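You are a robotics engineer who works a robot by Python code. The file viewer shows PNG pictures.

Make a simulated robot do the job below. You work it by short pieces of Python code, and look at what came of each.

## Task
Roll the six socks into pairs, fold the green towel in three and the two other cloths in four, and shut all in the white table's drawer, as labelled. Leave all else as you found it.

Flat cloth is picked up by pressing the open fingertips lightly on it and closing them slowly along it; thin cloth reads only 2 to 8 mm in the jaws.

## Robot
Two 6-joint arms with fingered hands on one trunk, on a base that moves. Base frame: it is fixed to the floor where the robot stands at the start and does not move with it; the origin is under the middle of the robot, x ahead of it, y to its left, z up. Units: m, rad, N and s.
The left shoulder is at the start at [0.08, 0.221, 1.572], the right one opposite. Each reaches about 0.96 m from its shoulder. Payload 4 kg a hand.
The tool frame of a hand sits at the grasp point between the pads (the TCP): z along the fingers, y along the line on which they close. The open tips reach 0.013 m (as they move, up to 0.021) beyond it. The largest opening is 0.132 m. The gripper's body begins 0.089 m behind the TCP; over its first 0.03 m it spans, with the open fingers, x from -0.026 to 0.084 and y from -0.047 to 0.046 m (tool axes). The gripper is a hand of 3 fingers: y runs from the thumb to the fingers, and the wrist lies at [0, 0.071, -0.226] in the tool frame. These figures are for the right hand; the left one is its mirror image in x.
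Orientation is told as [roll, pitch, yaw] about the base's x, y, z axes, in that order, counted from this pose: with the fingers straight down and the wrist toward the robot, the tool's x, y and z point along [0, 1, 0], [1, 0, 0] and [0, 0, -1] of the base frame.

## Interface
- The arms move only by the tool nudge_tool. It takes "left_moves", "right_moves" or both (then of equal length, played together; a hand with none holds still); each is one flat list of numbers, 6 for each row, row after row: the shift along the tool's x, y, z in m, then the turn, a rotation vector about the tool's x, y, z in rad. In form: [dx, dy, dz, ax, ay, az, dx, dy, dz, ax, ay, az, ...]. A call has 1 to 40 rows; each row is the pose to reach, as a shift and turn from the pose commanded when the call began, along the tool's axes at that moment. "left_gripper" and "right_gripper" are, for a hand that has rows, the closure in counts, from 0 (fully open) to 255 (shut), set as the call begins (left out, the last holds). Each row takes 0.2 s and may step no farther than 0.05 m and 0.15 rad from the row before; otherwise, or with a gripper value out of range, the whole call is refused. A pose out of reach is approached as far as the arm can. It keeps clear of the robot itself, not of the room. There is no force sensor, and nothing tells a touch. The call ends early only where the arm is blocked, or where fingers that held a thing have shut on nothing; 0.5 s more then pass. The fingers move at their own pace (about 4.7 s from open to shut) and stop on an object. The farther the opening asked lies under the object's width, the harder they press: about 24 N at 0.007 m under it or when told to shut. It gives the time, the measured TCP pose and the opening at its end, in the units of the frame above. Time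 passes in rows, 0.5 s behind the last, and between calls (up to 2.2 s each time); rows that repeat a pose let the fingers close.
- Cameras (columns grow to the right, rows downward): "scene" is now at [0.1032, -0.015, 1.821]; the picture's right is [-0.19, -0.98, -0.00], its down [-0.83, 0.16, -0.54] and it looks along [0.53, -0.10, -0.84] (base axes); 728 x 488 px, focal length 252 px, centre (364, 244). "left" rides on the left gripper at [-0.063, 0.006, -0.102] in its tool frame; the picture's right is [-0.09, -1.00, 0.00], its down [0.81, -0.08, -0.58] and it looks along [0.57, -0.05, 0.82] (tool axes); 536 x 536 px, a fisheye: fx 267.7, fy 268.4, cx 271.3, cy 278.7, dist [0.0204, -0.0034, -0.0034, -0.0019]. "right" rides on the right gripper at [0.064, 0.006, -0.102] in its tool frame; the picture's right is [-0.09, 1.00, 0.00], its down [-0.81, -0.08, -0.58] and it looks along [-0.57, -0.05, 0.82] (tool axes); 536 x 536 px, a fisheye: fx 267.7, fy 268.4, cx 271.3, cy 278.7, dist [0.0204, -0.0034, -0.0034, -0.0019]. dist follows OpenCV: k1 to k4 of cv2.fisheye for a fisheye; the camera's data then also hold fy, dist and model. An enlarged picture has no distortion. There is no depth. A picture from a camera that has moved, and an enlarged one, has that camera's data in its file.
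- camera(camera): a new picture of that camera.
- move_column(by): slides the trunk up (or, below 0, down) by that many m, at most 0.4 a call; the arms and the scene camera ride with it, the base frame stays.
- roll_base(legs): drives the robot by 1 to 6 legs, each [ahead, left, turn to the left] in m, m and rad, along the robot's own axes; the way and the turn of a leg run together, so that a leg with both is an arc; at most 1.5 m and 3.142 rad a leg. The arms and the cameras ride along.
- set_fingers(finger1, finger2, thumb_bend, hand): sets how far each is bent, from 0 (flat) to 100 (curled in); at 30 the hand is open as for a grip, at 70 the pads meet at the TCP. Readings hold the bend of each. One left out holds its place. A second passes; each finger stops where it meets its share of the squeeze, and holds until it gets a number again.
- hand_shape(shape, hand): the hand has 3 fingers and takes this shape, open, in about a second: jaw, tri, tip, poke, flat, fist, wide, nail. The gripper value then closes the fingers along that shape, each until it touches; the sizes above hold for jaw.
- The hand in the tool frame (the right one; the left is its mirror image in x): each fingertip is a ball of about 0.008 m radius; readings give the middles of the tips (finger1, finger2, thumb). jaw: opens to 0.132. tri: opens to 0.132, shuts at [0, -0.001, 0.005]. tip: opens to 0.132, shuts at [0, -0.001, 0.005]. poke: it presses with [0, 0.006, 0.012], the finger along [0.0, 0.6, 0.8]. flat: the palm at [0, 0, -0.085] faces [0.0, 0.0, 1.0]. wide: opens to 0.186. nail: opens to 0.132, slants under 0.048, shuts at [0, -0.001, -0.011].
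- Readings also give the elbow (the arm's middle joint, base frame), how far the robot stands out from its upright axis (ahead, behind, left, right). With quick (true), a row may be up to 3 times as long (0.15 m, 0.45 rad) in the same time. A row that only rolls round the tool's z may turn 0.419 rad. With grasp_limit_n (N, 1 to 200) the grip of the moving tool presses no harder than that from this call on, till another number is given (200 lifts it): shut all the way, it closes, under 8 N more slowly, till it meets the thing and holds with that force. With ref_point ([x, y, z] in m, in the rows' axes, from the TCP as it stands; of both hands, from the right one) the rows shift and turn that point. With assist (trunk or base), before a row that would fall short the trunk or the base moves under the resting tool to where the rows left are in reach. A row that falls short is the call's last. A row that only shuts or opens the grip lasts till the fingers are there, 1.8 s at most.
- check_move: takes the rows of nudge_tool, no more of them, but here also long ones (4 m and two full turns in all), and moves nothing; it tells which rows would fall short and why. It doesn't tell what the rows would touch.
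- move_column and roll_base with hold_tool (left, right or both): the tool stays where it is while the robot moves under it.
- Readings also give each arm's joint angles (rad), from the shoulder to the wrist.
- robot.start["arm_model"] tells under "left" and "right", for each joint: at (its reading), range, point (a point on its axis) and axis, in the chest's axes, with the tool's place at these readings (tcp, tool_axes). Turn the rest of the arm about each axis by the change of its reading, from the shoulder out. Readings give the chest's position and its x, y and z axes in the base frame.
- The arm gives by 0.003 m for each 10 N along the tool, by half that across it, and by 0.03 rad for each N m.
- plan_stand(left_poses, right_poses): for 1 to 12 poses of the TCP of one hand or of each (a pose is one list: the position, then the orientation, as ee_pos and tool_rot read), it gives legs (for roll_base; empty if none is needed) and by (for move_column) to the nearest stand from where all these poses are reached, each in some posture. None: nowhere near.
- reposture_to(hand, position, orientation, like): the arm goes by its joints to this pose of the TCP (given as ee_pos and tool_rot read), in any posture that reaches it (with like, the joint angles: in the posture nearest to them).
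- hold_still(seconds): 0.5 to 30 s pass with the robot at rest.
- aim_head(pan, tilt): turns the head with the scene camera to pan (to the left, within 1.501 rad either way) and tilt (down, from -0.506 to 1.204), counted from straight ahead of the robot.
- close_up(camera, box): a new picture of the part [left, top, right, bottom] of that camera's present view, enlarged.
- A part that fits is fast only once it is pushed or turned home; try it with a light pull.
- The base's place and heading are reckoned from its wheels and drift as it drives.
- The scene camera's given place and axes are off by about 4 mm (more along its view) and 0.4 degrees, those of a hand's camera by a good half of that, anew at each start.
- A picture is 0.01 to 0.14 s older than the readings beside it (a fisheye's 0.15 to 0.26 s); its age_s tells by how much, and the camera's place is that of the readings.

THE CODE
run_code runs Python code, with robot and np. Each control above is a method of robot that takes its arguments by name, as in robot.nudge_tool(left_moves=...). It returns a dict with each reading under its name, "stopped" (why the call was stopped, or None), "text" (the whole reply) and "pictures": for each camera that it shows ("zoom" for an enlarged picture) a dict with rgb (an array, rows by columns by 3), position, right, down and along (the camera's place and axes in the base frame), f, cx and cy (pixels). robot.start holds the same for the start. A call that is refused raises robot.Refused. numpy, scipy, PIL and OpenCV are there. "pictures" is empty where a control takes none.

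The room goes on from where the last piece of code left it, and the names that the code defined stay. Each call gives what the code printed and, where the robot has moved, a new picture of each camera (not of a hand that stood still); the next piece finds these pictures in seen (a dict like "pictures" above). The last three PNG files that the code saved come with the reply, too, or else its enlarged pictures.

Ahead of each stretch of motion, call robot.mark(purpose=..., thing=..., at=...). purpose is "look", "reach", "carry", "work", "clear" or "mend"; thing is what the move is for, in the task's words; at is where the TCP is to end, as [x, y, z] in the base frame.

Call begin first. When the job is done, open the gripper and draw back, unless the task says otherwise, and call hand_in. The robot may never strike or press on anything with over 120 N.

Request:
begin()

```text
The code runs in /workdir/runs/start0.
t: 0.0
left_ee_pos: [0.415, -0.0118, 0.8848]
left_tool_rot: [0.002, 0.002, 0.002]
left_grip_width: 0.1319
left_shape: jaw
left_bend: [30.0, 30.0, 30.0]
left_fingertips: [[-0.0124, 0.0735, 0.0047], [0.0124, 0.0746, 0.0046], [-0.0005, -0.0753, 0.004]]
left_joint angles: [-0.522, 0.279, 0.0, 1.075, 0.353, -1.96, 0.555]
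left_elbow: [0.201, 0.151, 1.222]
right_ee_pos: [0.3862, -0.4152, 0.8745]
right_tool_rot: [0.002, 0.0, 0.0]
right_grip_width: 0.1319
right_shape: jaw
right_bend: [30.0, 30.0, 30.0]
right_fingertips: [[0.0124, 0.0728, 0.0051], [-0.0119, 0.0741, 0.0061], [-0.0002, -0.0753, 0.0042]]
right_joint angles: [0.476, 0.152, 0.0, 1.218, -0.328, -1.988, -0.513]
right_elbow: [0.164, -0.264, 1.207]
trunk travel left (down, up): [-0.825, 0.015]
robot x, y, heading: [0.0006, 0.0007, 0.0]
stands out: [0.55, 0.29, 0.32, 0.47]
chest position: [0.0033, -0.0016, 1.5719]
chest axes: [[1.0, 0.0, -0.0021], [0.0, 1.0, 0.001], [0.0021, -0.001, 1.0]]
head pan, tilt: [-0.188, 0.995]
at 0 s; pictures: scene, right, left
```

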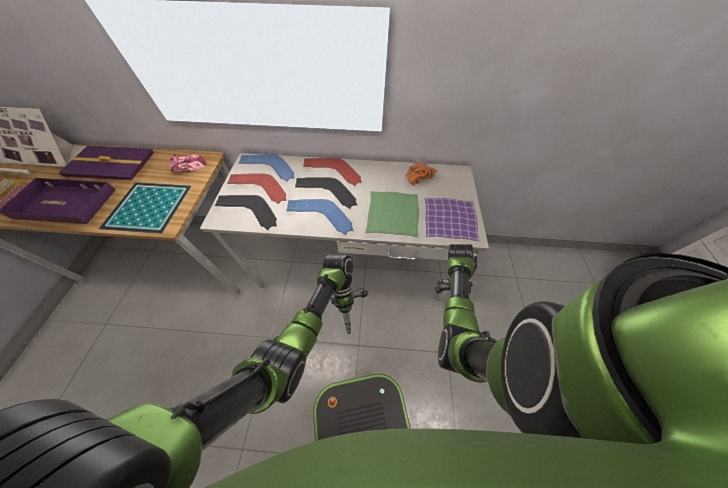

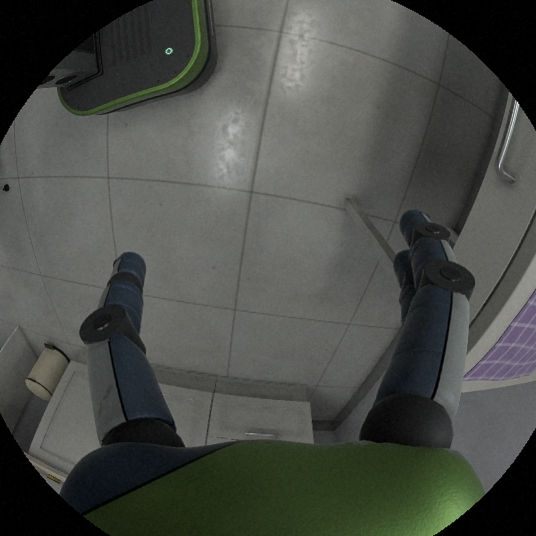

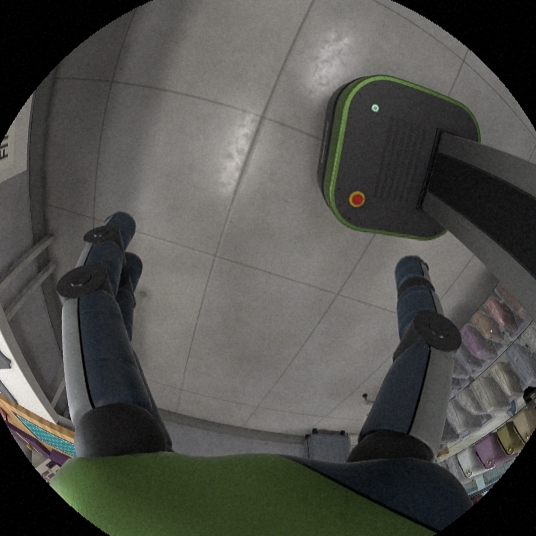

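```python
import json
print({k:v for k,v in robot.start.items() if k not in('pictures','text')})
from PIL import Image
def save(p,name,scale=1):
    im=Image.fromarray(p['rgb'])
    if scale!=1: im=im.resize((int(im.width*scale),int(im.height*scale)),Image.LANCZOS)
    im.save(name)
r=robot.close_up(camera='scene',box=[190,130,370,250]); save(r['pictures']['zoom'],'a.png'); print(r['pictures']['zoom']['rgb'].shape)
r=robot.close_up(camera='scene',box=[330,140,510,280]); save(r['pictures']['zoom'],'b.png')
r=robot.close_up(camera='scene',box=[330,220,450,280]); save(r['pictures']['zoom'],'c.png')
print({k:v for k,v in r['pictures']['zoom'].items() if k!='rgb'})
```

```text
{'stopped': None, 't': 0.0, 'left_ee_pos': [0.415, -0.0118, 0.8848], 'left_tool_rot': [0.002, 0.002, 0.002], 'left_grip_width': 0.1319, 'left_shape': 'jaw', 'left_bend': [30.0, 30.0, 30.0], 'left_fingertips': [[-0.0124, 0.0735, 0.0047], [0.0124, 0.0746, 0.0046], [-0.0005, -0.0753, 0.004]], 'left_joint angles': [-0.522, 0.279, 0.0, 1.075, 0.353, -1.96, 0.555], 'left_elbow': [0.201, 0.151, 1.222], 'right_ee_pos': [0.3862, -0.4152, 0.8745], 'right_tool_rot': [0.002, 0.0, 0.0], 'right_grip_width': 0.1319, 'right_shape': 'jaw', 'right_bend': [30.0, 30.0, 30.0], 'right_fingertips': [[0.0124, 0.0728, 0.0051], [-0.0119, 0.0741, 0.0061], [-0.0002, -0.0753, 0.0042]], 'right_joint angles': [0.476, 0.152, 0.0, 1.218, -0.328, -1.988, -0.513], 'right_elbow': [0.164, -0.264, 1.207], 'trunk travel left (down, up)': [-0.825, 0.015], 'robot x, y, heading': [0.0006, 0.0007, 0.0], 'stands out': [0.55, 0.29, 0.32, 0.47], 'chest position': [0.0033, -0.0016, 1.5719], 'chest axes': [[1.0, 0.0, -0.0021], [0.0, 1.0, 0.001], [0.0021, -0.001, 1.0]], 'head pan, tilt': [-0.188, 0.995], 'arm_model': {'left': {'at': [-0.52116, 0.27908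, 0.0, 1.07495, 0.35308, -1.96, 0.55484], 'range': [[-1.8675, 1.8675], [-1.15192, 2.16421], [0.0, 0.0], [0.03491, 2.56563], [-2.86234, 2.86234], [-2.00713, 2.00713], [-3.00197, 3.00197]], 'point': [[0.0765, 0.2225, 0.1037], [0.0767, 0.2224, 0.0001], [0.1038, 0.2068, -0.108], [0.1987, 0.1524, -0.3496], [0.2844, 0.1032, -0.41], [0.4815, -0.0099, -0.4595], [0.4366, -0.01, -0.5132]], 'axis': [[-0.0021, 0.001, 1.0], [-0.4979, -0.8672, -0.0002], [0.0, 0.0, 0.0], [-0.4979, -0.8672, -0.0002], [-0.8474, 0.4865, 0.2128], [-0.4034, -0.8504, 0.3377], [0.641, 0.0007, 0.7675]], 'slides': [False, False, False, False, False, False, False], 'tcp': [0.4113, -0.01, -0.6853], 'tool_axes': [[-0.001, 1.0, 0.0], [1.0, 0.0011, 0.0023], [0.0023, 0.0, -1.0]]}, 'right': {'at': [0.47682, 0.15184, 0.0, 1.21789, -0.32742, -1.98863, -0.51365], 'range': [[-1.8675, 1.8675], [-1.15192, 2.16421], [0.0, 0.0], [0.03491, 2.56563], [-2.86234, 2.86234], [-2.00713, 2.00713], [-3.00197, 3.00197]], 'point': [[0.0765, -0.2192, 0.1041], [0.0767, -0.2193, 0.0005], [0.092, -0.2272, -0.1106], [0.1611, -0.2629, -0.3642], [0.2498, -0.3087, -0.423], [0.4524, -0.4133, -0.4689], [0.4076, -0.4133, -0.5227]], 'axis': [[0.0021, -0.001, -1.0], [-0.459, -0.8884, -0.0001], [0.0, 0.0, 0.0], [-0.459, -0.8884, -0.0001], [0.871, -0.4499, -0.1975], [-0.3782, -0.8704, 0.3151], [-0.6401, 0.0, -0.7683]], 'slides': [False, False, False, False, False, False, False], 'tcp': [0.3825, -0.4134, -0.6948], 'tool_axes': [[0.0009, 1.0, -0.0008], [1.0, -0.0009, 0.0035], [0.0035, -0.0008, -1.0]]}}}
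(488, 728, 3)
{'position': array([ 0.1032, -0.015 ,  1.821 ]), 'right': array([-1.872e-01, -9.823e-01, -6.000e-04]), 'down': array([-0.8254,  0.1576, -0.5422]), 'along': array([ 0.5327, -0.101 , -0.8403]), 'f': 1532.1, 'cx': 206.3, 'cy': 207.6, 'age_s': 0.036}
at 0 s; pictures: a.png, b.png, c.png
```

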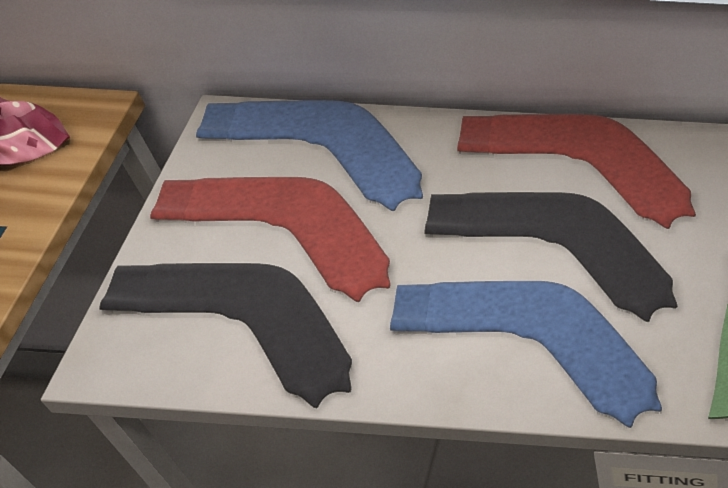

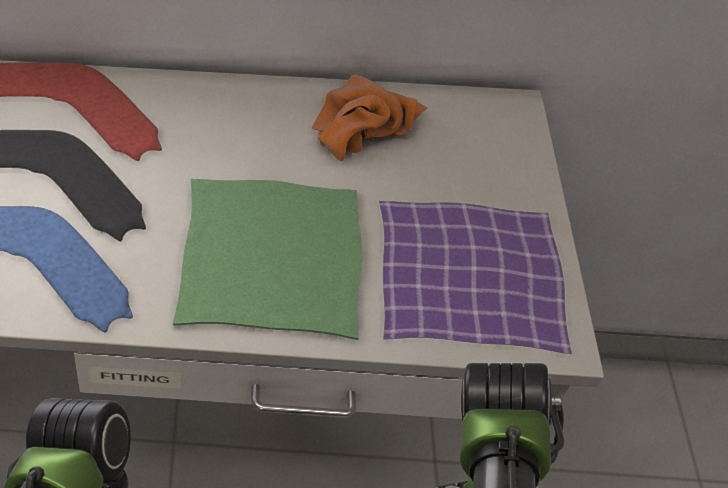

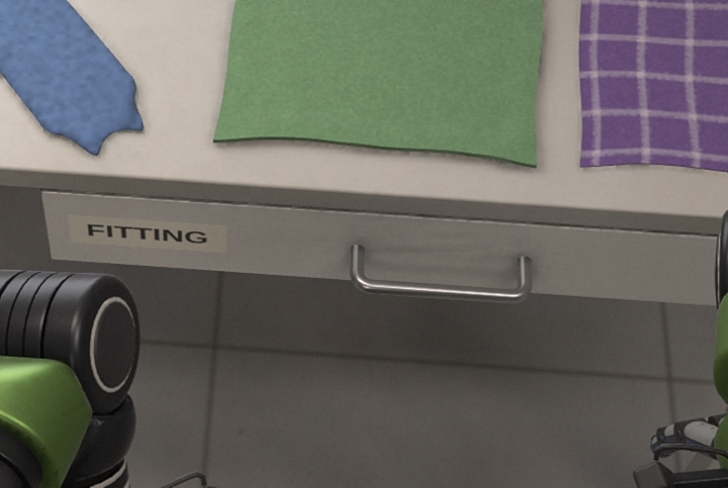

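```python
import cv2
from scipy.spatial.transform import Rotation as Rot
np.set_printoptions(precision=4,suppress=True,linewidth=150)
for k,p in robot.start['pictures'].items(): print(k,{a:b for a,b in p.items() if a!='rgb'})
def ray(p,u,v):
    fx=p['f']; fy=p.get('fy',fx)
    x=(u-p['cx'])/fx; y=(v-p['cy'])/fy
    if p.get('dist') is not None and 'fish' in str(p.get('model','')):
        k=p['dist']; td=np.hypot(x,y); t=td
        for i in range(20):
            t=td/(1+k[0]*t**2+k[1]*t**4+k[2]*t**6+k[3]*t**8)
        s=np.sin(t)/max(td,1e-9); d=np.array([x*s,y*s,np.cos(t)])
    else: d=np.array([x,y,1.])
    d=d[0]*np.array(p['right'])+d[1]*np.array(p['down'])+d[2]*np.array(p['along'])
    return np.array(p['position'],float),d/np.linalg.norm(d)
def hit(p,u,v,z):
    o,d=ray(p,u,v); return o+d*(z-o[2])/d[2]
def proj(p,P):
    P=np.asarray(P,float); Q=P-np.array(p['position'])
    x=Q@np.array(p['right']);y=Q@np.array(p['down']);z=Q@np.array(p['along'])
    fx=p['f']; fy=p.get('fy',fx)
    if p.get('dist') is not None and 'fish' in str(p.get('model','')):
        k=p['dist']; r=np.hypot(x,y); t=np.arctan2(r,z); td=t*(1+k[0]*t**2+k[1]*t**4+k[2]*t**6+k[3]*t**8)
        s=td/np.maximum(r,1e-9); return np.stack([p['cx']+fx*x*s,p['cy']+fy*y*s],-1)
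    return np.stack([p['cx']+fx*x/z,p['cy']+fy*y/z],-1)
def tri(*rays):
    A=np.zeros((3,3));b=np.zeros(3)
    for o,d in rays:
        M=np.eye(3)-np.outer(d,d);A+=M;b+=M@o
    X=np.linalg.solve(A,b)
    return X,[float(np.linalg.norm(np.cross(X-o,d))) for o,d in rays]
def zoom(cam,box,name=None):
    p=robot.close_up(camera=cam,box=[int(b) for b in box])['pictures']['zoom']
    if name: save(p,name)
    return p
zr=zoom('right',[440,70,536,200],'a.png')
zr2=zoom('right',[440,280,536,410],'b.png')
zl=zoom('scene',[0,90,230,250],'c.png')
print({a:b for a,b in zr.items() if a!='rgb'})
```

```text
scene {'position': array([ 0.1032, -0.015 ,  1.821 ]), 'right': array([-0.1872, -0.9823, -0.0006]), 'down': array([-0.8254,  0.1576, -0.5422]), 'along': array([ 0.5327, -0.101 , -0.8403]), 'f': 252.5, 'cx': 364.0, 'cy': 244.0, 'age_s': 0.036}
right {'position': array([ 0.3926, -0.3515,  0.9765]), 'right': array([ 0.9956, -0.0933, -0.    ]), 'down': array([-0.0762, -0.8149,  0.5746]), 'along': array([-0.0536, -0.5721, -0.8184]), 'f': 267.7, 'cx': 271.3, 'cy': 278.7, 'fy': 268.4, 'dist': array([ 0.0204, -0.0034, -0.0034, -0.0019]), 'model': 'fisheye', 'age_s': 0.208}
left {'position': array([ 0.4207, -0.0749,  0.9866]), 'right': array([-0.9956, -0.094 ,  0.0011]), 'down': array([-0.0763,  0.8136,  0.5764]), 'along': array([-0.0551,  0.5738, -0.8172]), 'f': 267.7, 'cx': 271.3, 'cy': 278.7, 'fy': 268.4, 'dist': array([ 0.0204, -0.0034, -0.0034, -0.0019]), 'model': 'fisheye', 'age_s': 0.232}
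{'position': array([ 0.3926, -0.3515,  0.9765]), 'right': array([ 0.9956, -0.0933, -0.    ]), 'down': array([-0.0762, -0.8149,  0.5746]), 'along': array([-0.0536, -0.5721, -0.8184]), 'f': 298.3, 'cx': -103.9, 'cy': 639.5, 'age_s': 0.208}
at 0 s; pictures: a.png, b.png, c.png
```

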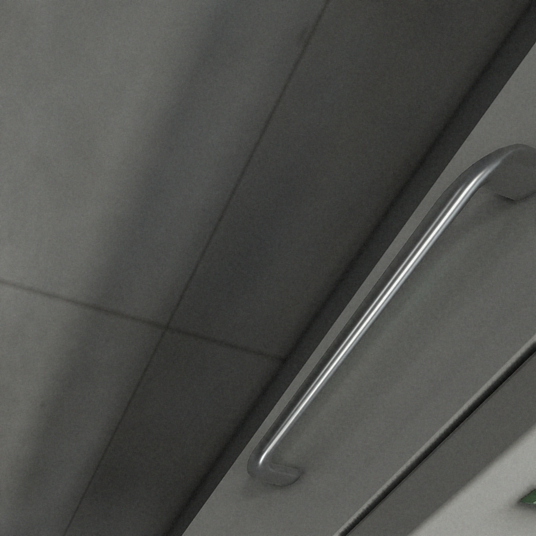

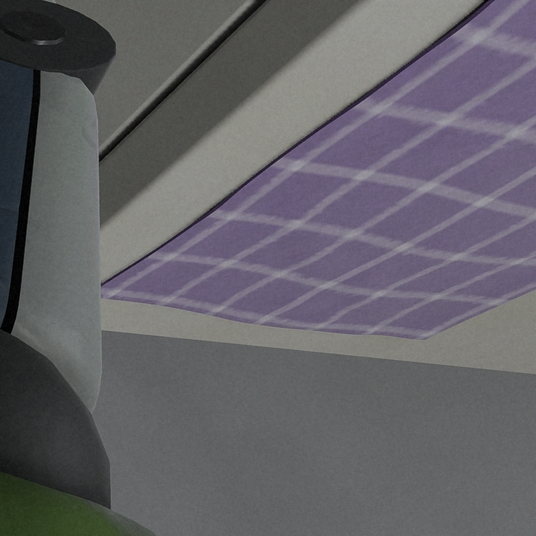

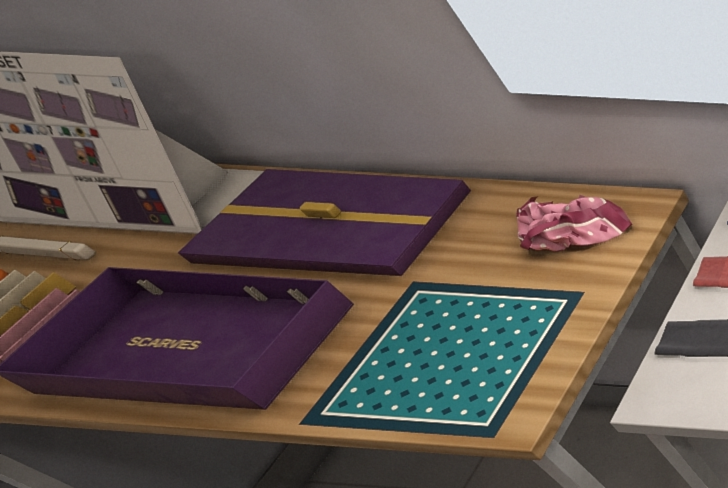

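```python
za=zoom('scene',[190,130,370,250]); zb=zoom('scene',[330,140,510,280]); zc=zoom('scene',[330,220,450,280])
print('far right corner purple',tri(ray(zb,548,213),ray(zr2,425,338)))
print('handle R base',tri(ray(zc,526,260),ray(zr,290,473)))
print('handle R bend',tri(ray(zc,522,295),ray(zr,258,467)))
print('handle L bend',tri(ray(zc,360,288),ray(zr,495,160)))
print('handle L base',tri(ray(zc,357,247),ray(zr,525,180)))
print('green corner',tri(ray(zc,536,165),ray(zr,519,501)))
```

```text
far right corner purple (array([ 0.9116, -0.774 ,  0.7957]), [0.005151812271064652, 0.005151812271064733])
handle R base (array([ 0.7134, -0.4098,  0.6956]), [0.000985611647403859, 0.0009856116474037473])
handle R bend (array([ 0.6829, -0.3998,  0.6949]), [0.004270402838873846, 0.004270402838873862])
handle L bend (array([ 0.7108, -0.2637,  0.7049]), [0.0037490288722510697, 0.0037490288722512263])
handle L base (array([ 0.7545, -0.2705,  0.6918]), [0.0004598700345686894, 0.00045987003456885437])
green corner (array([ 0.7496, -0.4156,  0.7872]), [0.0035230267122997746, 0.003523026712299785])
at 0 s; pictures: 008_zoom.png, 009_zoom.png, 010_zoom.png
```

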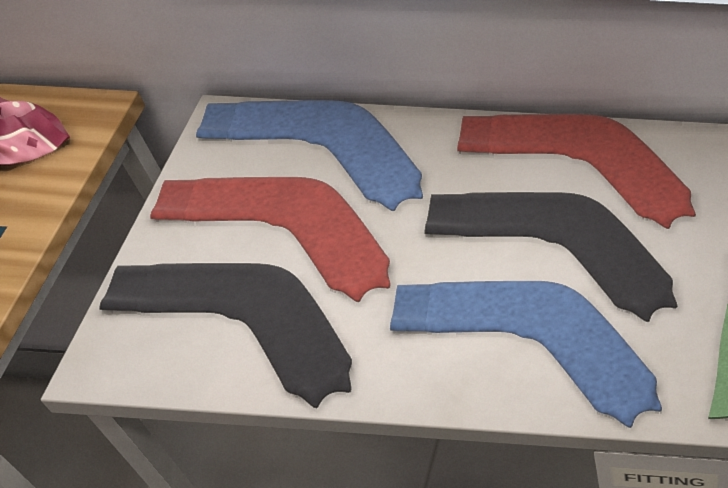

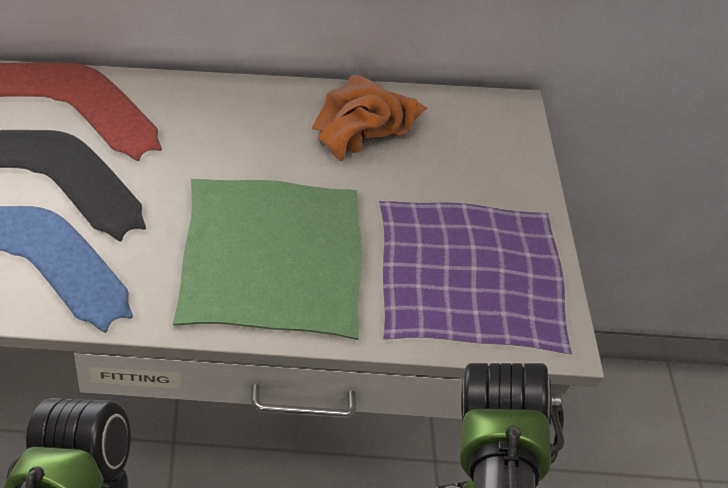

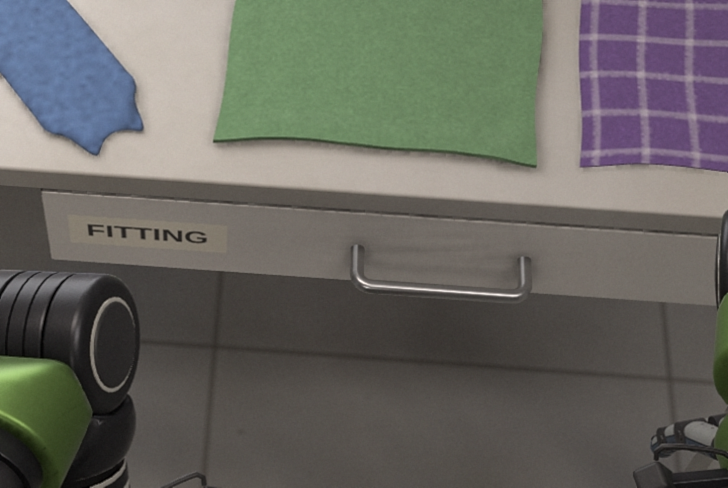

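```python
ZT=0.782
c={'FL':hit(za,42,400,ZT),'BL':hit(za,203,95,ZT),'BR':hit(zb,541,90,ZT),'FR':hit(zb,603,377,ZT)}
print(c)
e=c['FL']-c['FR'];print(np.linalg.norm(e),np.arctan2(e[1],e[0])-np.pi/2)
e=c['BL']-c['BR'];print(np.linalg.norm(e),np.arctan2(e[1],e[0])-np.pi/2)
e=c['BL']-c['FL'];print(np.linalg.norm(e),np.arctan2(e[1],e[0]))
e=c['BR']-c['FR'];print(np.linalg.norm(e),np.arctan2(e[1],e[0]))
for n,pts in {'green':[(192,179),(357,190),(358,338),(174,324)],'purple':[(379,201),(548,213),(572,353),(384,338)]}.items():
    P=[hit(zb,*q,ZT+.003) for q in pts]; print(n,P,[np.linalg.norm(P[i]-P[i-1]) for i in range(4)])
print(robot.start['text'][:300])
```

```text
{'FL': array([1.0103, 0.6621, 0.782 ]), 'BL': array([1.5874, 0.5067, 0.782 ]), 'BR': array([ 1.1983, -0.8878,  0.782 ]), 'FR': array([ 0.6252, -0.7279,  0.782 ])}
1.442371644710053 -0.27033469080938244
1.4477654138545988 -0.2721128815560723
0.5976476516798255 -0.26300450126282293
0.5950580519859483 -0.27203309552931576
green [array([ 1.1001, -0.2425,  0.785 ]), array([ 1.0267, -0.4974,  0.785 ]), array([ 0.7502, -0.4123,  0.785 ]), array([ 0.8234, -0.1592,  0.785 ])] [np.float64(0.2889112758363155), np.float64(0.2652582061162067), np.float64(0.2892655263170937), np.float64(0.2634334122071536)]
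purple [array([ 0.9972, -0.5246,  0.785 ]), array([ 0.9229, -0.7775,  0.785 ]), array([ 0.669 , -0.7009,  0.785 ]), array([ 0.7432, -0.4487,  0.785 ])] [np.float64(0.26507474954066584), np.float64(0.26362265202702656), np.float64(0.2652712919528758), np.float64(0.262874832496989)]
t: 0.0
left_ee_pos: [0.415, -0.0118, 0.8848]
left_tool_rot: [0.002, 0.002, 0.002]
left_grip_width: 0.1319
left_shape: jaw
left_bend: [30.0, 30.0, 30.0]
left_fingertips: [[-0.0124, 0.0735, 0.0047], [0.0124, 0.0746, 0.0046], [-0.0005, -0.0753, 0.004]]
left_joint angles: [-0.522, 0.279, 0.0, 1.075, 0.3
at 0 s; pictures: none, as the robot has not moved
```

```python
TH=-0.271; TO=np.array([0.6252,-0.7279,0.])
def TR(): return Rot.from_euler('z',TH).as_matrix()
def t2b(p):
    p=np.asarray(p,float); return p@TR().T+TO
def b2t(p):
    return (np.asarray(p,float)-TO)@TR()
def ortho(pics,u0,u1,v0,v1,z=None,res=0.001,name='o.png',grid=0.05,draw=True):
    # image: up = +u (away), left = +v
    if z is None: z=ZT
    if isinstance(pics,dict): pics=[pics]
    us=np.arange(u1,u0,-res); vs=np.arange(v1,v0,-res)
    U,V=np.meshgrid(us,vs,indexing='ij')
    P=t2b(np.stack([U,V,np.full_like(U,z)],-1))
    out=np.zeros(U.shape+(3,),np.uint8); done=np.zeros(U.shape,bool)
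    for p in pics:
        q=proj(p,P).astype(np.float32); h,w=p['rgb'].shape[:2]
        ok=(q[...,0]>=0)&(q[...,0]<w-1)&(q[...,1]>=0)&(q[...,1]<h-1)&~done
        if 'dist' not in p: ok&=((P-p['position'])@p['along']>0)
        im=cv2.remap(np.ascontiguousarray(p['rgb']),q[...,0],q[...,1],cv2.INTER_CUBIC)
        out[ok]=im[ok]; done|=ok
    raw=out.copy()
    if draw:
        ov=out.copy()
        for u in np.arange(np.ceil(u0/grid)*grid,u1,grid):
            r=int(round((u1-u)/res)); cv2.line(ov,(0,r),(out.shape[1],r),(255,255,0),1)
        for v in np.arange(np.ceil(v0/grid)*grid,v1,grid):
            cc=int(round((v1-v)/res)); cv2.line(ov,(cc,0),(cc,out.shape[0]),(255,255,0),1)
        out=cv2.addWeighted(ov,0.3,out,0.7,0)
        for u in np.arange(np.ceil(u0/grid)*grid,u1,grid):
            r=int(round((u1-u)/res)); cv2.putText(out,'%.2f'%u,(2,r-2),cv2.FONT_HERSHEY_SIMPLEX,0.4,(255,255,0),1,cv2.LINE_AA)
        for v in np.arange(np.ceil(v0/grid)*grid,v1,grid):
            cc=int(round((v1-v)/res)); cv2.putText(out,'%.2f'%v,(cc+2,12),cv2.FONT_HERSHEY_SIMPLEX,0.4,(255,255,0),1,cv2.LINE_AA)
    if name: Image.fromarray(out).save(name)
    return raw
_=ortho([za,zb],-0.1,0.65,-0.05,1.5,res=0.001)
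print(b2t([0,0,0]),b2t([0.7134,-0.4098,0.6956]),b2t([0.7545,-0.2705,0.6918]),b2t([0.6829,-0.3998,0.6949]),b2t([0.7108,-0.2637,0.7049]))
```

```text
[-0.7972  0.534   0.    ] [-0.0002  0.3301  0.6956] [0.0021 0.4753 0.6918] [-0.0322  0.3316  0.6949] [-0.0418  0.4702  0.7049]
at 0 s; pictures: o.png
```

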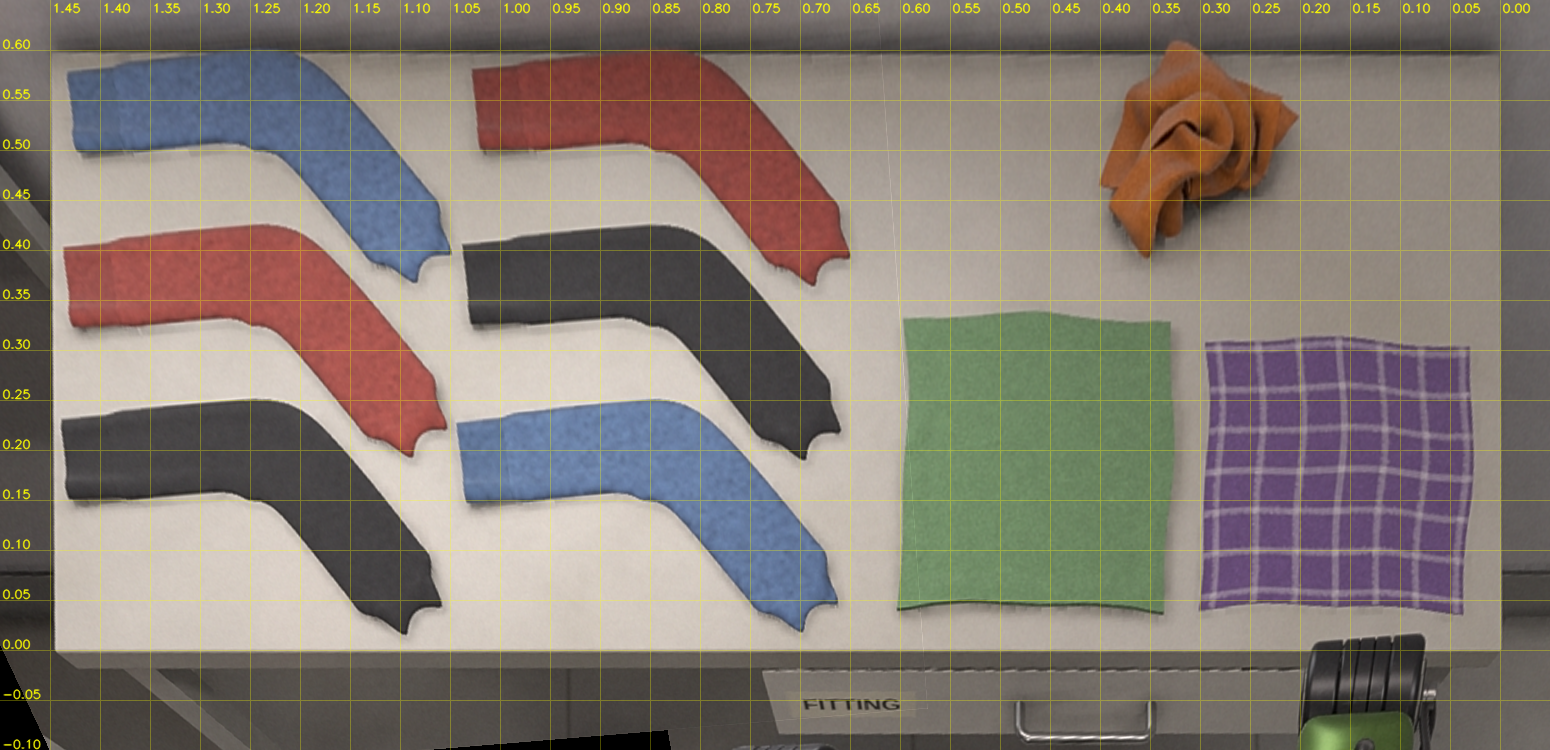

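```python
AM=robot.start['arm_model']
R0=np.array([[0,1,0],[1,0,0],[0,0,-1.]]).T
def rpy2R(r): return Rot.from_euler('xyz',r).as_matrix()@R0
def R2rpy(R): return Rot.from_matrix(R@R0.T).as_euler('xyz')
def rod(a,t):
    K=np.array([[0,-a[2],a[1]],[a[2],0,-a[0]],[-a[1],a[0],0]]); return np.eye(3)+np.sin(t)*K+(1-np.cos(t))*K@K
JI=[0,1,3,4,5,6]
ARM={}
for h in('left','right'):
    m=AM[h]; T=np.array(m['tool_axes']).T; U,_,Vt=np.linalg.svd(T)
    ARM[h]=dict(at=np.array(m['at'])[JI],rng=np.array(m['range'])[JI],pt=np.array(m['point'])[JI],ax=np.array([np.array(a)/np.linalg.norm(a) for a in np.array(m['axis'])[JI]]),tcp=np.array(m['tcp']),R=U@Vt)
def fk(h,q,full=False):
    a=ARM[h]; R=np.eye(3); t=np.zeros(3); pts=[];axs=[]
    for i in range(6):
        pts.append(R@a['pt'][i]+t); axs.append(R@a['ax'][i])
        Ri=rod(a['ax'][i],q[i]-a['at'][i]); ti=a['pt'][i]-Ri@a['pt'][i]
        t=R@ti+t; R=R@Ri
    p=R@a['tcp']+t; Rt=R@a['R']
    return (p,Rt,np.array(pts),np.array(axs)) if full else (p,Rt)
def ik(h,p,R,q0,it=60,clip=True):
    q=np.array(q0,float); a=ARM[h]
    for k in range(it):
        pp,RR,pts,axs=fk(h,q,True)
        e=np.r_[p-pp,0.3*Rot.from_matrix(R@RR.T).as_rotvec()]
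        if np.linalg.norm(e)<2e-4: break
        J=np.vstack([np.cross(axs,pp-pts).T,0.3*axs.T])
        dq=J.T@np.linalg.solve(J@J.T+1e-4*np.eye(6),e)
        dq*=min(1,0.4/np.abs(dq).max()); q=q+dq
        if clip: q=np.clip(q,a['rng'][:,0],a['rng'][:,1])
    return q,np.linalg.norm(e)
def margin(h,q):
    r=ARM[h]['rng']; return np.minimum(q-r[:,0],r[:,1]-q)
for h in ARM:
    p,R,pts,axs=fk(h,ARM[h]['at'],True); print(h,np.linalg.norm(pts[2]-pts[1]),np.linalg.norm(pts[4]-pts[2]),R.T@(pts[4]-p),R.T@axs[5])
# sweep of yaw, right arm, fingers down
for dz in(-0.6,-0.5):
  for x in (0.4,0.6):
    print('dz',dz,'x',x)
    for sg in(1,-1):
        q=ARM['right']['at'].copy()
        for yaw in np.arange(0,sg*4.01,sg*0.2):
            q,e=ik('right',np.array([x,-0.15,dz]),rpy2R([0,0,yaw]),q,clip=False)
            if abs(round(yaw/0.2))%3==0: print('  %.1f'%yaw,q.round(2),'%.3f'%e,'OK' if margin('right',q).min()>0 and e<1e-3 else '--')
```

```text
left 0.3769271680311729 0.34408594856518043 [ 0.      0.0707 -0.2256] [ 0.      0.6428 -0.766 ]
right 0.37686922134873263 0.3441481367085982 [-0.      0.0707 -0.2257] [ 0.     -0.6428  0.7661]
dz -0.6 x 0.4
  0.0 [-0.18  0.05  1.63  0.16 -2.36  0.25] 0.000 --
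  0.6 [-0.28  0.04  1.64 -0.28 -2.33 -0.45] 0.000 --
  1.2 [-0.37 -0.02  1.7  -0.59 -2.12 -1.03] 0.000 --
  1.8 [-0.42 -0.12  1.81 -0.7  -1.79 -1.5 ] 0.000 OK
  2.4 [-0.41 -0.23  1.91 -0.64 -1.39 -1.97] 0.000 OK
  3.0 [-0.31 -0.31  1.97 -0.33 -1.04 -2.62] 0.000 OK
  3.6 [-0.15 -0.32  1.98  0.24 -1.   -3.51] 0.000 --
  0.0 [-0.18  0.05  1.63  0.16 -2.36  0.25] 0.000 --
  -0.6 [-0.08  0.    1.68  0.52 -2.19  0.87] 0.000 --
  -1.2 [-0.01 -0.09  1.77  0.69 -1.89  1.37] 0.000 OK
  -1.8 [-0.   -0.2   1.88  0.68 -1.51  1.82] 0.000 OK
  -2.4 [-0.08 -0.3   1.96  0.45 -1.12  2.4 ] 0.000 OK
  -3.0 [-0.23 -0.33  1.98 -0.07 -0.96  3.25] 0.000 --
  -3.6 [-0.37 -0.28  1.95 -0.53 -1.21  4.04] 0.000 --
dz -0.6 x 0.6
  0.0 [-0.12  0.71  0.62  0.08 -2.03  0.13] 0.000 --
  0.6 [-0.19  0.68  0.69 -0.29 -2.01 -0.45] 0.000 OK
  1.2 [-0.24  0.55  0.9  -0.58 -1.86 -1.01] 0.000 OK
  1.8 [-0.27  0.41  1.13 -0.7  -1.58 -1.53] 0.000 OK
  2.4 [-0.24  0.28  1.32 -0.6  -1.24 -2.06] 0.000 OK
  3.0 [-0.17  0.21  1.42 -0.24 -0.97 -2.76] 0.000 OK
  3.6 [-0.08  0.21  1.42  0.29 -0.99 -3.59] 0.000 --
  0.0 [-0.12  0.71  0.62  0.08 -2.03  0.13] 0.000 --
  -0.6 [-0.05  0.63  0.78  0.44 -1.96  0.7 ] 0.000 OK
  -1.2 [-0.01  0.49  1.01  0.66 -1.75  1.24] 0.000 OK
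  -1.8 [-0.    0.35  1.22  0.69 -1.43  1.75] 0.000 OK
  -2.4 [-0.05  0.24  1.38  0.48 -1.1   2.34] 0.000 OK
  -3.0 [-0.13  0.2   1.43  0.01 -0.94  3.13] 0.000 --
  -3.6 [-0.22  0.24  1.38 -0.47 -1.09  3.92] 0.000 --
dz -0.5 x 0.4
  0.0 [-0.17  0.08  1.88  0.24 -2.64  0.34] 0.000 --
  0.6 [-0.28  0.08  1.89 -0.4  -2.6  -0.6 ] 0.000 --
  1.2 [-0.37  0.02  1.96 -0.72 -2.35 -1.25] 0.000 --
  1.8 [-0.42 -0.08  2.06 -0.77 -2.   -1.7 ] 0.000 OK
  2.4 [-0.41 -0.19  2.17 -0.63 -1.63 -2.14] 0.000 OK
  3.0 [-0.3  -0.28  2.24 -0.29 -1.33 -2.72] 0.000 OK
  3.6 [-0.15 -0.28  2.25  0.21 -1.3  -3.44] 0.000 --
  0.0 [-0.17  0.08  1.88  0.24 -2.64  0.34] 0.000 --
  -0.6 [-0.08  0.04  1.93  0.67 -2.43  1.09] 0.000 --
  -1.2 [-0.01 -0.05  2.03  0.78 -2.11  1.58] 0.000 --
  -1.8 [-0.   -0.16  2.14  0.69 -1.74  2.01] 0.000 OK
  -2.4 [-0.08 -0.26  2.22  0.41 -1.4   2.53] 0.000 OK
  -3.0 [-0.23 -0.29  2.25 -0.06 -1.27  3.23] 0.000 --
  -3.6 [-0.37 -0.24  2.21 -0.5  -1.47  3.89] 0.000 --
dz -0.5 x 0.6
  0.0 [-0.12  0.64  1.05  0.11 -2.38  0.17] 0.000 --
  0.6 [-0.19  0.61  1.09 -0.36 -2.33 -0.58] 0.000 --
  1.2 [-0.24  0.53  1.24 -0.66 -2.11 -1.21] 0.000 --
  1.8 [-0.27  0.41  1.42 -0.72 -1.8  -1.72] 0.000 OK
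  2.4 [-0.24  0.3   1.58 -0.57 -1.47 -2.22] 0.000 OK
  3.0 [-0.17  0.24  1.68 -0.21 -1.25 -2.83] 0.000 OK
  3.6 [-0.08  0.24  1.67  0.25 -1.26 -3.51] 0.000 --
  0.0 [-0.12  0.64  1.05  0.11 -2.38  0.17] 0.000 --
  -0.6 [-0.05  0.58  1.15  0.52 -2.25  0.87] 0.000 --
  -1.2 [-0.01  0.48  1.32  0.71 -1.98  1.44] 0.000 OK
  -1.8 [-0.    0.36  1.5   0.68 -1.65  1.93] 0.000 OK
  -2.4 [-0.05  0.27  1.64  0.44 -1.35  2.47] 0.000 OK
  -3.0 [-0.13  0.23  1.69  0.01 -1.22  3.13] 0.000 --
  -3.6 [-0.22  0.26  1.64 -0.42 -1.35  3.79] 0.000 --
at 0 s; pictures: none, as the robot has not moved
```

```python
S=robot.start['pictures']
print(tri(ray(S['scene'],382,391),ray(S['left'],375,108),ray(S['right'],169,50)))
X,_=tri(ray(S['scene'],332,402),ray(S['left'],357,199));print(X)
zb_=X[2]-0.02
for q in[(441,132),(420,205),(325,140),(480,135)]: print(q,hit(S['left'],*q,zb_))
for q in[(536,160),(536,310)]:
    o,d=ray(S['left'],*q);print(o,d)
# wooden table corners
for q in[(176,238),(224,152),(239,292),(265,287),(215,232)]: print(q,b2t(hit(S['scene'],*q,0.76)),b2t(hit(S['scene'],*q,0.0)))
p=zoom('scene',[280,170,370,240],'a.png')
p=zoom('left',[300,60,536,330],'b.png')
```

```text
(array([ 0.1538, -0.1293,  0.2562]), [0.007235944150275782, 0.005256003735157331, 0.002472378409811043])
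[0.1531 0.14   0.257 ]
(441, 132) [-0.0818 -0.1252  0.237 ]
(420, 205) [-0.0771  0.1201  0.237 ]
(325, 140) [ 0.2686 -0.0183  0.237 ]
(480, 135) [-0.2395 -0.1671  0.237 ]
[ 0.4207 -0.0749  0.9866] [-0.7971 -0.0925 -0.5967]
[ 0.4207 -0.0749  0.9866] [-0.8613  0.3193 -0.3953]
(176, 238) [-0.054   1.5593  0.76  ] [0.4044 2.2844 0.    ]
(224, 152) [0.6269 1.5761 0.76  ] [1.5729 2.3132 0.    ]
(239, 292) [-0.311   1.1384  0.76  ] [-0.0369  1.5618  0.    ]
(265, 287) [-0.2781  1.0299  0.76  ] [0.0196 1.3757 0.    ]
(215, 232) [-0.0013  1.3768  0.76  ] [0.4947 1.9711 0.    ]
at 0 s; pictures: a.png, b.png
```

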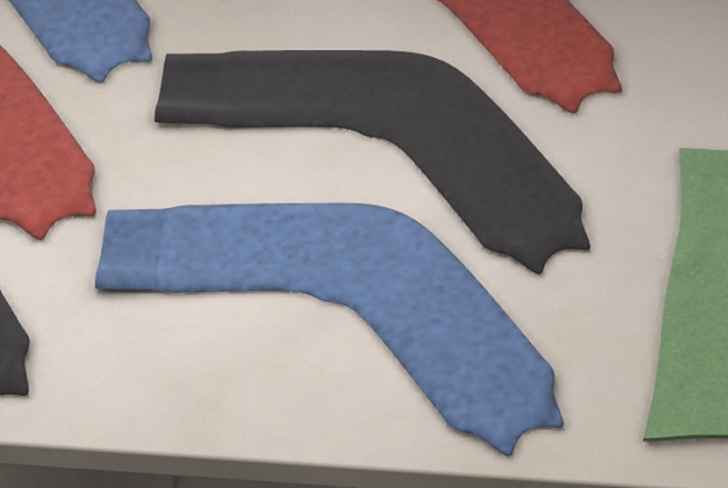

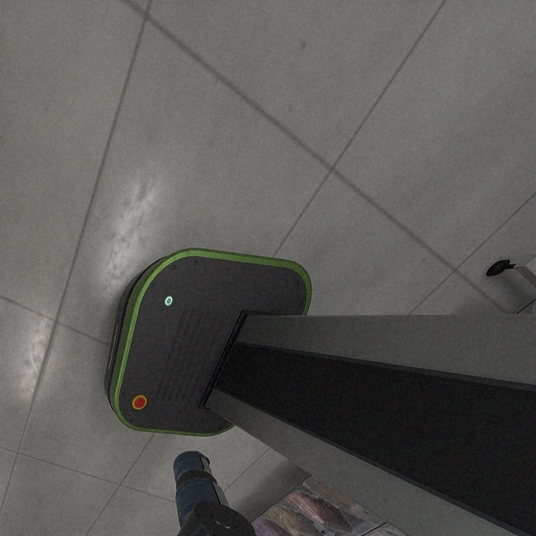

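```python
def Rz(a): return Rot.from_euler('z',a).as_matrix()
def Rt(yaw,tx=0,ty=0):
    # orientation in table frame: tool y points along heading yaw; tx tilts about tool x (+: fingers swing toward -y), ty about tool y
    return Rz(yaw)@R0@rod(np.array([1.,0,0]),tx)@rod(np.array([0,1.,0]),ty)
SEEDS={'right':[np.array([0,0.3,1.4,0.6,-1.4,2.0]),np.array([-0.2,0.3,1.4,-0.6,-1.4,-2.0]),np.array([0,0.5,1.,0,-1.9,0])],
       'left':[np.array([0,0.3,1.4,0.6,-1.4,2.0]),np.array([-0.2,0.3,1.4,-0.6,-1.4,-2.0]),np.array([0,0.5,1.,0,-1.9,0])]}
def score(h,P,R,stand,seeds=None,ret=False):
    u,v,hd,cz=stand
    p=Rz(-hd)@(np.array(P)-np.array([u,v,cz])); Rr=Rz(-hd)@R
    best=(-1,None)
    for s in (seeds if seeds is not None else SEEDS[h]):
        q,e=ik(h,p,Rr,s,it=30)
        if e<1e-3:
            m=margin(h,q); m[2]=min(m[2],q[2]-0.3)
            if m.min()>best[0]: best=(m.min(),q)
        elif best[1] is None: best=(max(best[0],-e*5),None)
    return best if ret else best[0]
FOOT=np.array([0.77,0.64,0]);YF=np.arctan2(-.64,-.77)
cuff={'Lf':(0.193,1.39),'Lm':(0.366,1.388),'Lb':(0.54,1.383),'Rf':(0.19,0.993),'Rm':(0.369,0.988),'Rb':(0.543,0.979)}
toe={k:(c[0]-0.107,c[1]-0.272) for k,c in cuff.items()}
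import time
t0=time.time()
for ur in(-0.28,-0.22,-0.16):
  for cz in(1.2,1.3,1.4,1.5):
    st=(ur,1.05,0,cz)
    print(st,'L',{k:round(score('left',(*c,0.8),Rt(np.pi/2),st,SEEDS['left'][1:2]),2) for k,c in cuff.items()}.values(),'R',{k:round(score('right',(*c,0.8),Rt(YF),st,SEEDS['right'][:1]),2) for k,c in toe.items()}.values())
print(time.time()-t0)
```

```text
(-0.28, 1.05, 0, 1.2) L dict_values([-1, -1, -1, -1, -1, -1]) R dict_values([np.float64(-0.35), np.float64(-0.01), np.float64(0.18), np.float64(0.05), np.float64(0.23), np.float64(0.51)])
(-0.28, 1.05, 0, 1.3) L dict_values([-1, -1, -1, -1, -1, -1]) R dict_values([np.float64(-0.38), np.float64(0.02), np.float64(0.25), np.float64(0.3), np.float64(0.46), np.float64(0.68)])
(-0.28, 1.05, 0, 1.4) L dict_values([-1, -1, -1, -1, -1, -1]) R dict_values([np.float64(-0.42), np.float64(0.06), np.float64(-0.07), np.float64(0.54), np.float64(0.69), np.float64(0.17)])
(-0.28, 1.05, 0, 1.5) L dict_values([-1, -1, -1, -1, -1, -1]) R dict_values([np.float64(-0.48), np.float64(0.13), np.float64(-0.4), np.float64(0.77), np.float64(0.82), np.float64(-0.24)])
(-0.22, 1.05, 0, 1.2) L dict_values([-1, -1, -1, -1, -1, -1]) R dict_values([np.float64(-0.51), np.float64(-0.11), np.float64(0.11), np.float64(-0.04), np.float64(0.16), np.float64(0.39)])
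(-0.22, 1.05, 0, 1.3) L dict_values([-1, -1, -1, -1, -1, -1]) R dict_values([np.float64(-0.6), np.float64(-0.08), np.float64(0.16), np.float64(0.24), np.float64(0.4), np.float64(0.6)])
(-0.22, 1.05, 0, 1.4) L dict_values([-1, -1, -1, -1, -1, -1]) R dict_values([np.float64(-0.69), np.float64(-0.05), np.float64(0.25), np.float64(0.48), np.float64(0.63), np.float64(0.69)])
(-0.22, 1.05, 0, 1.5) L dict_values([-1, -1, -1, -1, -1, -1]) R dict_values([np.float64(-0.82), np.float64(0.0), np.float64(-0.18), np.float64(0.69), np.float64(0.87), np.float64(-0.04)])
(-0.16, 1.05, 0, 1.2) L dict_values([-1, -1, -1, -1, -1, -1]) R dict_values([np.float64(-0.71), np.float64(-0.22), np.float64(0.05), np.float64(-0.19), np.float64(0.1), np.float64(0.3)])
(-0.16, 1.05, 0, 1.3) L dict_values([-1, -1, -1, -1, -1, -1]) R dict_values([np.float64(-0.85), np.float64(-0.22), np.float64(0.09), np.float64(0.15), np.float64(0.35), np.float64(0.51)])
(-0.16, 1.05, 0, 1.4) L dict_values([-1, -1, -1, -1, -1, -1]) R dict_values([-1, np.float64(-0.23), np.float64(0.15), np.float64(0.37), np.float64(0.58), np.float64(0.75)])
(-0.16, 1.05, 0, 1.5) L dict_values([-1, -1, -1, -1, -1, -1]) R dict_values([-1, np.float64(-0.23), np.float64(0.29), np.float64(0.58), np.float64(0.81), np.float64(0.54)])
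0.6854293346405029
at 0 s; pictures: none, as the robot has not moved
```

```python
SE={'out':np.array([0,0.3,1.4,0.6,-1.4,2.0]),'in':np.array([-0.2,0.3,1.4,-0.6,-1.4,-2.0]),'fw':np.array([0,0.5,1.,0,-1.9,0])}
res=[]
for ur in(-0.28,-0.24,-0.2):
 for vr in(1.0,1.05,1.1):
  for hd in(0,-0.15,0.15):
   for cz in(1.3,1.36,1.42):
    for yf in(-2.45,-2.1):
     st=(ur,vr,hd,cz)
     a=[score('left',(*c,0.8),Rt(np.pi/2),st,[SE['out']]) for k,c in cuff.items()]
     b=[score('right',(*c,0.8),Rt(yf),st,[SE['out']]) for k,c in toe.items()]
     res.append((min(a+b),st,yf,np.round(a,2),np.round(b,2)))
res.sort(key=lambda r:-r[0])
for r in res[:14]:print(r)
```

```text
(np.float64(-0.1876626796178446), (-0.2, 1.1, -0.15, 1.36), -2.1, array([-0.11,  0.11, -0.05,  0.67,  0.67, -0.19]), array([0.2 , 0.49, 0.66, 0.09, 0.3 , 0.52]))
(np.float64(-0.25037991963284306), (-0.2, 1.05, 0, 1.36), -2.1, array([-0.16,  0.13, -0.23,  0.61,  0.63, -0.25]), array([-0.01,  0.36,  0.62,  0.12,  0.31,  0.53]))
(np.float64(-0.25776098613469317), (-0.2, 1.05, -0.15, 1.42), -2.1, array([ 0.  ,  0.21, -0.26,  0.76,  0.73, -0.24]), array([0.1 , 0.46, 0.1 , 0.32, 0.49, 0.33]))
(np.float64(-0.2651370229387023), (-0.2, 1.05, -0.15, 1.36), -2.1, array([-0.27,  0.07, -0.12,  0.62,  0.59, -0.14]), array([0.07, 0.39, 0.53, 0.19, 0.35, 0.6 ]))
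(np.float64(-0.2711602183333041), (-0.2, 1.1, 0, 1.3), -2.1, array([-0.27,  0.04, -0.05,  0.52,  0.57, -0.27]), array([ 0.1 ,  0.4 ,  0.6 , -0.22,  0.12,  0.37]))
(np.float64(-0.28269893355258474), (-0.24, 1.05, -0.15, 1.36), -2.1, array([-0.18,  0.13, -0.28,  0.59,  0.62, -0.26]), array([0.16, 0.45, 0.06, 0.23, 0.39, 0.31]))
(np.float64(-0.2984467578085179), (-0.2, 1.0, 0, 1.36), -2.1, array([-0.28,  0.1 , -0.3 ,  0.54,  0.55, -0.19]), array([-0.17,  0.27,  0.57,  0.26,  0.38,  0.56]))
(np.float64(-0.30099865437168316), (-0.24, 1.1, -0.15, 1.3), -2.45, array([-0.3 ,  0.04, -0.11,  0.5 ,  0.56, -0.22]), array([-0.27,  0.09,  0.29,  0.23,  0.42,  0.64]))
(np.float64(-0.30099865437168316), (-0.24, 1.1, -0.15, 1.3), -2.1, array([-0.3 ,  0.04, -0.11,  0.5 ,  0.56, -0.22]), array([0.23, 0.46, 0.6 , 0.01, 0.22, 0.45]))
(np.float64(-0.3085533802199028), (-0.2, 1.1, -0.15, 1.42), -2.1, array([ 0.08,  0.25, -0.2 ,  0.81,  0.77, -0.31]), array([0.24, 0.56, 0.35, 0.22, 0.43, 0.06]))
(np.float64(-0.3198342827691706), (-0.2, 1.1, 0, 1.36), -2.1, array([-0.01,  0.17, -0.18,  0.67,  0.71, -0.32]), array([0.13, 0.46, 0.69, 0.02, 0.25, 0.5 ]))
(np.float64(-0.3259535816683507), (-0.2, 1.0, -0.15, 1.42), -2.1, array([-0.1 ,  0.19, -0.33,  0.69,  0.65, -0.19]), array([-0.03,  0.37, -0.13,  0.45,  0.55,  0.46]))
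(np.float64(-0.32706559373903965), (-0.24, 1.1, -0.15, 1.36), -2.45, array([-0.05,  0.16, -0.23,  0.65,  0.7 , -0.33]), array([-0.28,  0.12,  0.36,  0.37,  0.55,  0.39]))
(np.float64(-0.32706559373903965), (-0.24, 1.1, -0.15, 1.36), -2.1, array([-0.05,  0.16, -0.23,  0.65,  0.7 , -0.33]), array([ 0.28,  0.53,  0.34,  0.14,  0.35, -0.03]))
at 0 s; pictures: none, as the robot has not moved
```

```python
pairs={'blue':('Lb','Rf'),'black':('Rm','Lf'),'red':('Rb','Lm')}
for ur,vr,hd in[(-0.2,1.08,-0.15),(-0.16,1.08,-0.1),(-0.16,1.08,0),(-0.2,1.08,0),(-0.12,1.06,0)]:
    print(ur,vr,hd)
    for n,ks in pairs.items():
        out=[]
        for cz in(1.25,1.3,1.35,1.4,1.45,1.5,1.55):
            st=(ur,vr,hd,cz)
            L=[round(min(score('left',(*cuff[k],0.8),Rt(y),st,[SE['out']]) for k in ks),2) for y in(1.57,1.8,2.0)]
            R_=[round(min(score('right',(*toe[k],0.8),Rt(y),st,[SE['out']]) for k in ks),2) for y in(-2.45,-2.25,-2.05)]
            out.append((min(max(L),max(R_)),cz,[float(x) for x in L],[float(x) for x in R_]))
        out.sort(key=lambda r:-r[0]); print('  ',n,out[0][1:],out[1][1:])
```

```text
-0.2 1.08 -0.15
   blue (1.35, [-0.05, 0.19, 0.28], [0.25, 0.2, 0.07]) (1.3, [0.3, 0.42, 0.23], [0.21, 0.09, -0.08])
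   black (1.5, [0.24, 0.36, 0.48], [-0.64, -0.04, 0.34]) (1.45, [0.12, 0.24, 0.36], [-0.59, -0.07, 0.28])
   red (1.3, [-0.07, 0.09, 0.21], [0.0, 0.22, 0.42]) (1.25, [-0.25, -0.01, 0.11], [-0.02, 0.19, 0.32])
-0.16 1.08 -0.1
   blue (1.4, [-0.03, 0.22, 0.24], [0.23, 0.23, 0.11]) (1.35, [0.37, 0.44, 0.2], [0.19, 0.12, -0.01])
   black (1.55, [0.1, 0.28, 0.36], [-1.0, -0.42, 0.2]) (1.5, [0.22, 0.34, 0.46], [-0.97, -0.39, 0.15])
   red (1.35, [-0.04, 0.16, 0.29], [-0.09, 0.19, 0.43]) (1.3, [-0.12, 0.07, 0.18], [-0.1, 0.16, 0.32])
-0.16 1.08 0
   blue (1.35, [0.07, 0.34, 0.23], [0.17, 0.06, -0.11]) (1.4, [-0.13, -0.04, 0.13], [0.21, 0.17, 0.06])
   black (1.55, [-0.12, -0.02, 0.08], [-1.0, -0.6, 0.1]) (1.5, [0.25, 0.38, 0.5], [-1.0, -0.54, 0.06])
   red (1.3, [-0.06, 0.1, 0.21], [-0.13, 0.14, 0.28]) (1.25, [-0.24, 0.0, 0.11], [-0.14, 0.11, 0.18])
-0.2 1.08 0
   blue (1.3, [-0.09, 0.08, 0.26], [0.15, 0.02, -0.21]) (1.25, [0.14, 0.38, 0.22], [0.03, -0.19, -0.45])
   black (1.5, [-0.03, 0.16, 0.29], [-0.82, -0.21, 0.25]) (1.45, [0.17, 0.3, 0.42], [-0.75, -0.22, 0.2])
   red (1.25, [-0.15, -0.1, -0.01], [-0.06, 0.16, 0.25]) (1.3, [-0.19, -0.17, -0.13], [-0.04, 0.2, 0.35])
-0.12 1.06 0
   blue (1.4, [0.19, 0.39, 0.22], [0.11, 0.13, 0.02]) (1.45, [-0.12, -0.05, 0.12], [0.15, 0.24, 0.14])
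   black (1.25, [-0.87, -0.55, -0.29], [-0.94, -0.64, -0.3]) (1.3, [-0.6, -0.31, -0.06], [-1.0, -0.7, -0.31])
   red (1.35, [0.01, 0.14, 0.26], [-0.32, 0.05, 0.3]) (1.4, [-0.09, -0.09, 0.22], [-0.33, 0.08, 0.35])
at 0 s; pictures: none, as the robot has not moved
```

```python
p=zoom('scene',[470,200,690,290],'a.png')
p2=zoom('scene',[130,60,420,200],'b.png')
for q in[(500,245),(560,247),(640,253)]: print(b2t(hit(S['scene'],*q,0)))
```

```text
[ 0.5626 -0.5154  0.    ]
[ 0.5839 -1.02   -0.    ]
[ 0.5778 -1.668  -0.    ]
at 0 s; pictures: a.png, b.png
```

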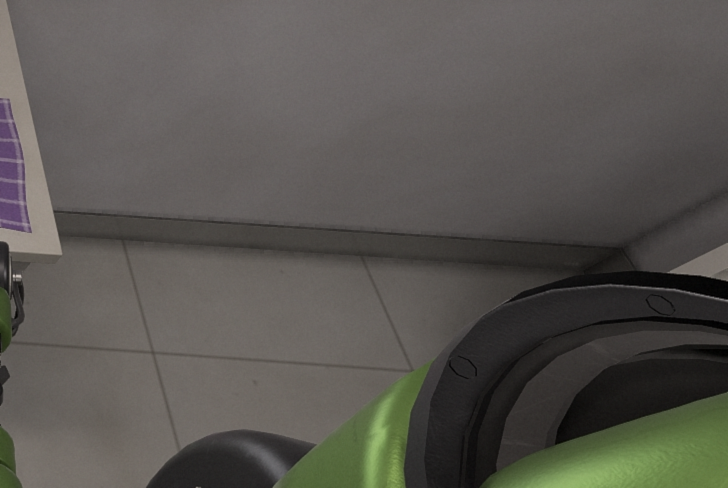

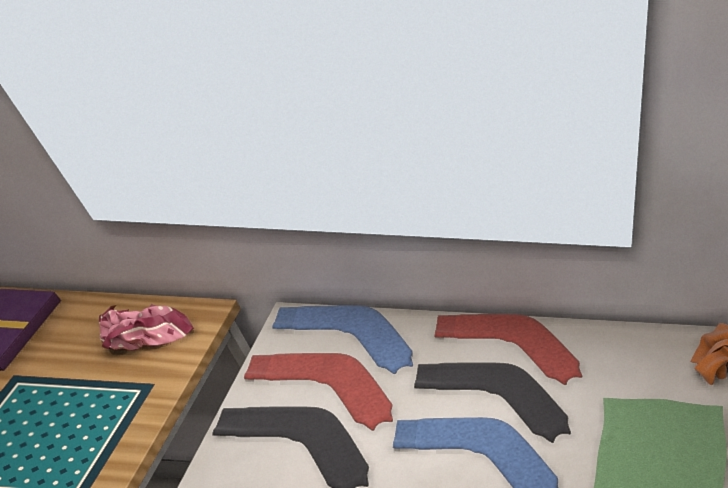

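```python
for q in[(122,238),(362,255),(550,268)]: print(b2t(hit(p,*q,0)))
for uw in(0.62,0.65):
  for q in[(93,220),(632,246)]:
    o,d=ray(p2,*q); o=b2t(o); d=d@TR(); print(o+d*(uw-o[0])/d[0])
```

```text
[ 0.5863 -0.5779  0.    ]
[ 0.5838 -1.1792  0.    ]
[ 0.5828 -1.6397  0.    ]
[0.62   1.8173 0.9687]
[0.62   0.5559 0.9694]
[0.65   1.8463 0.9492]
[0.65   0.5561 0.95  ]
at 0 s; pictures: none, as the robot has not moved
```

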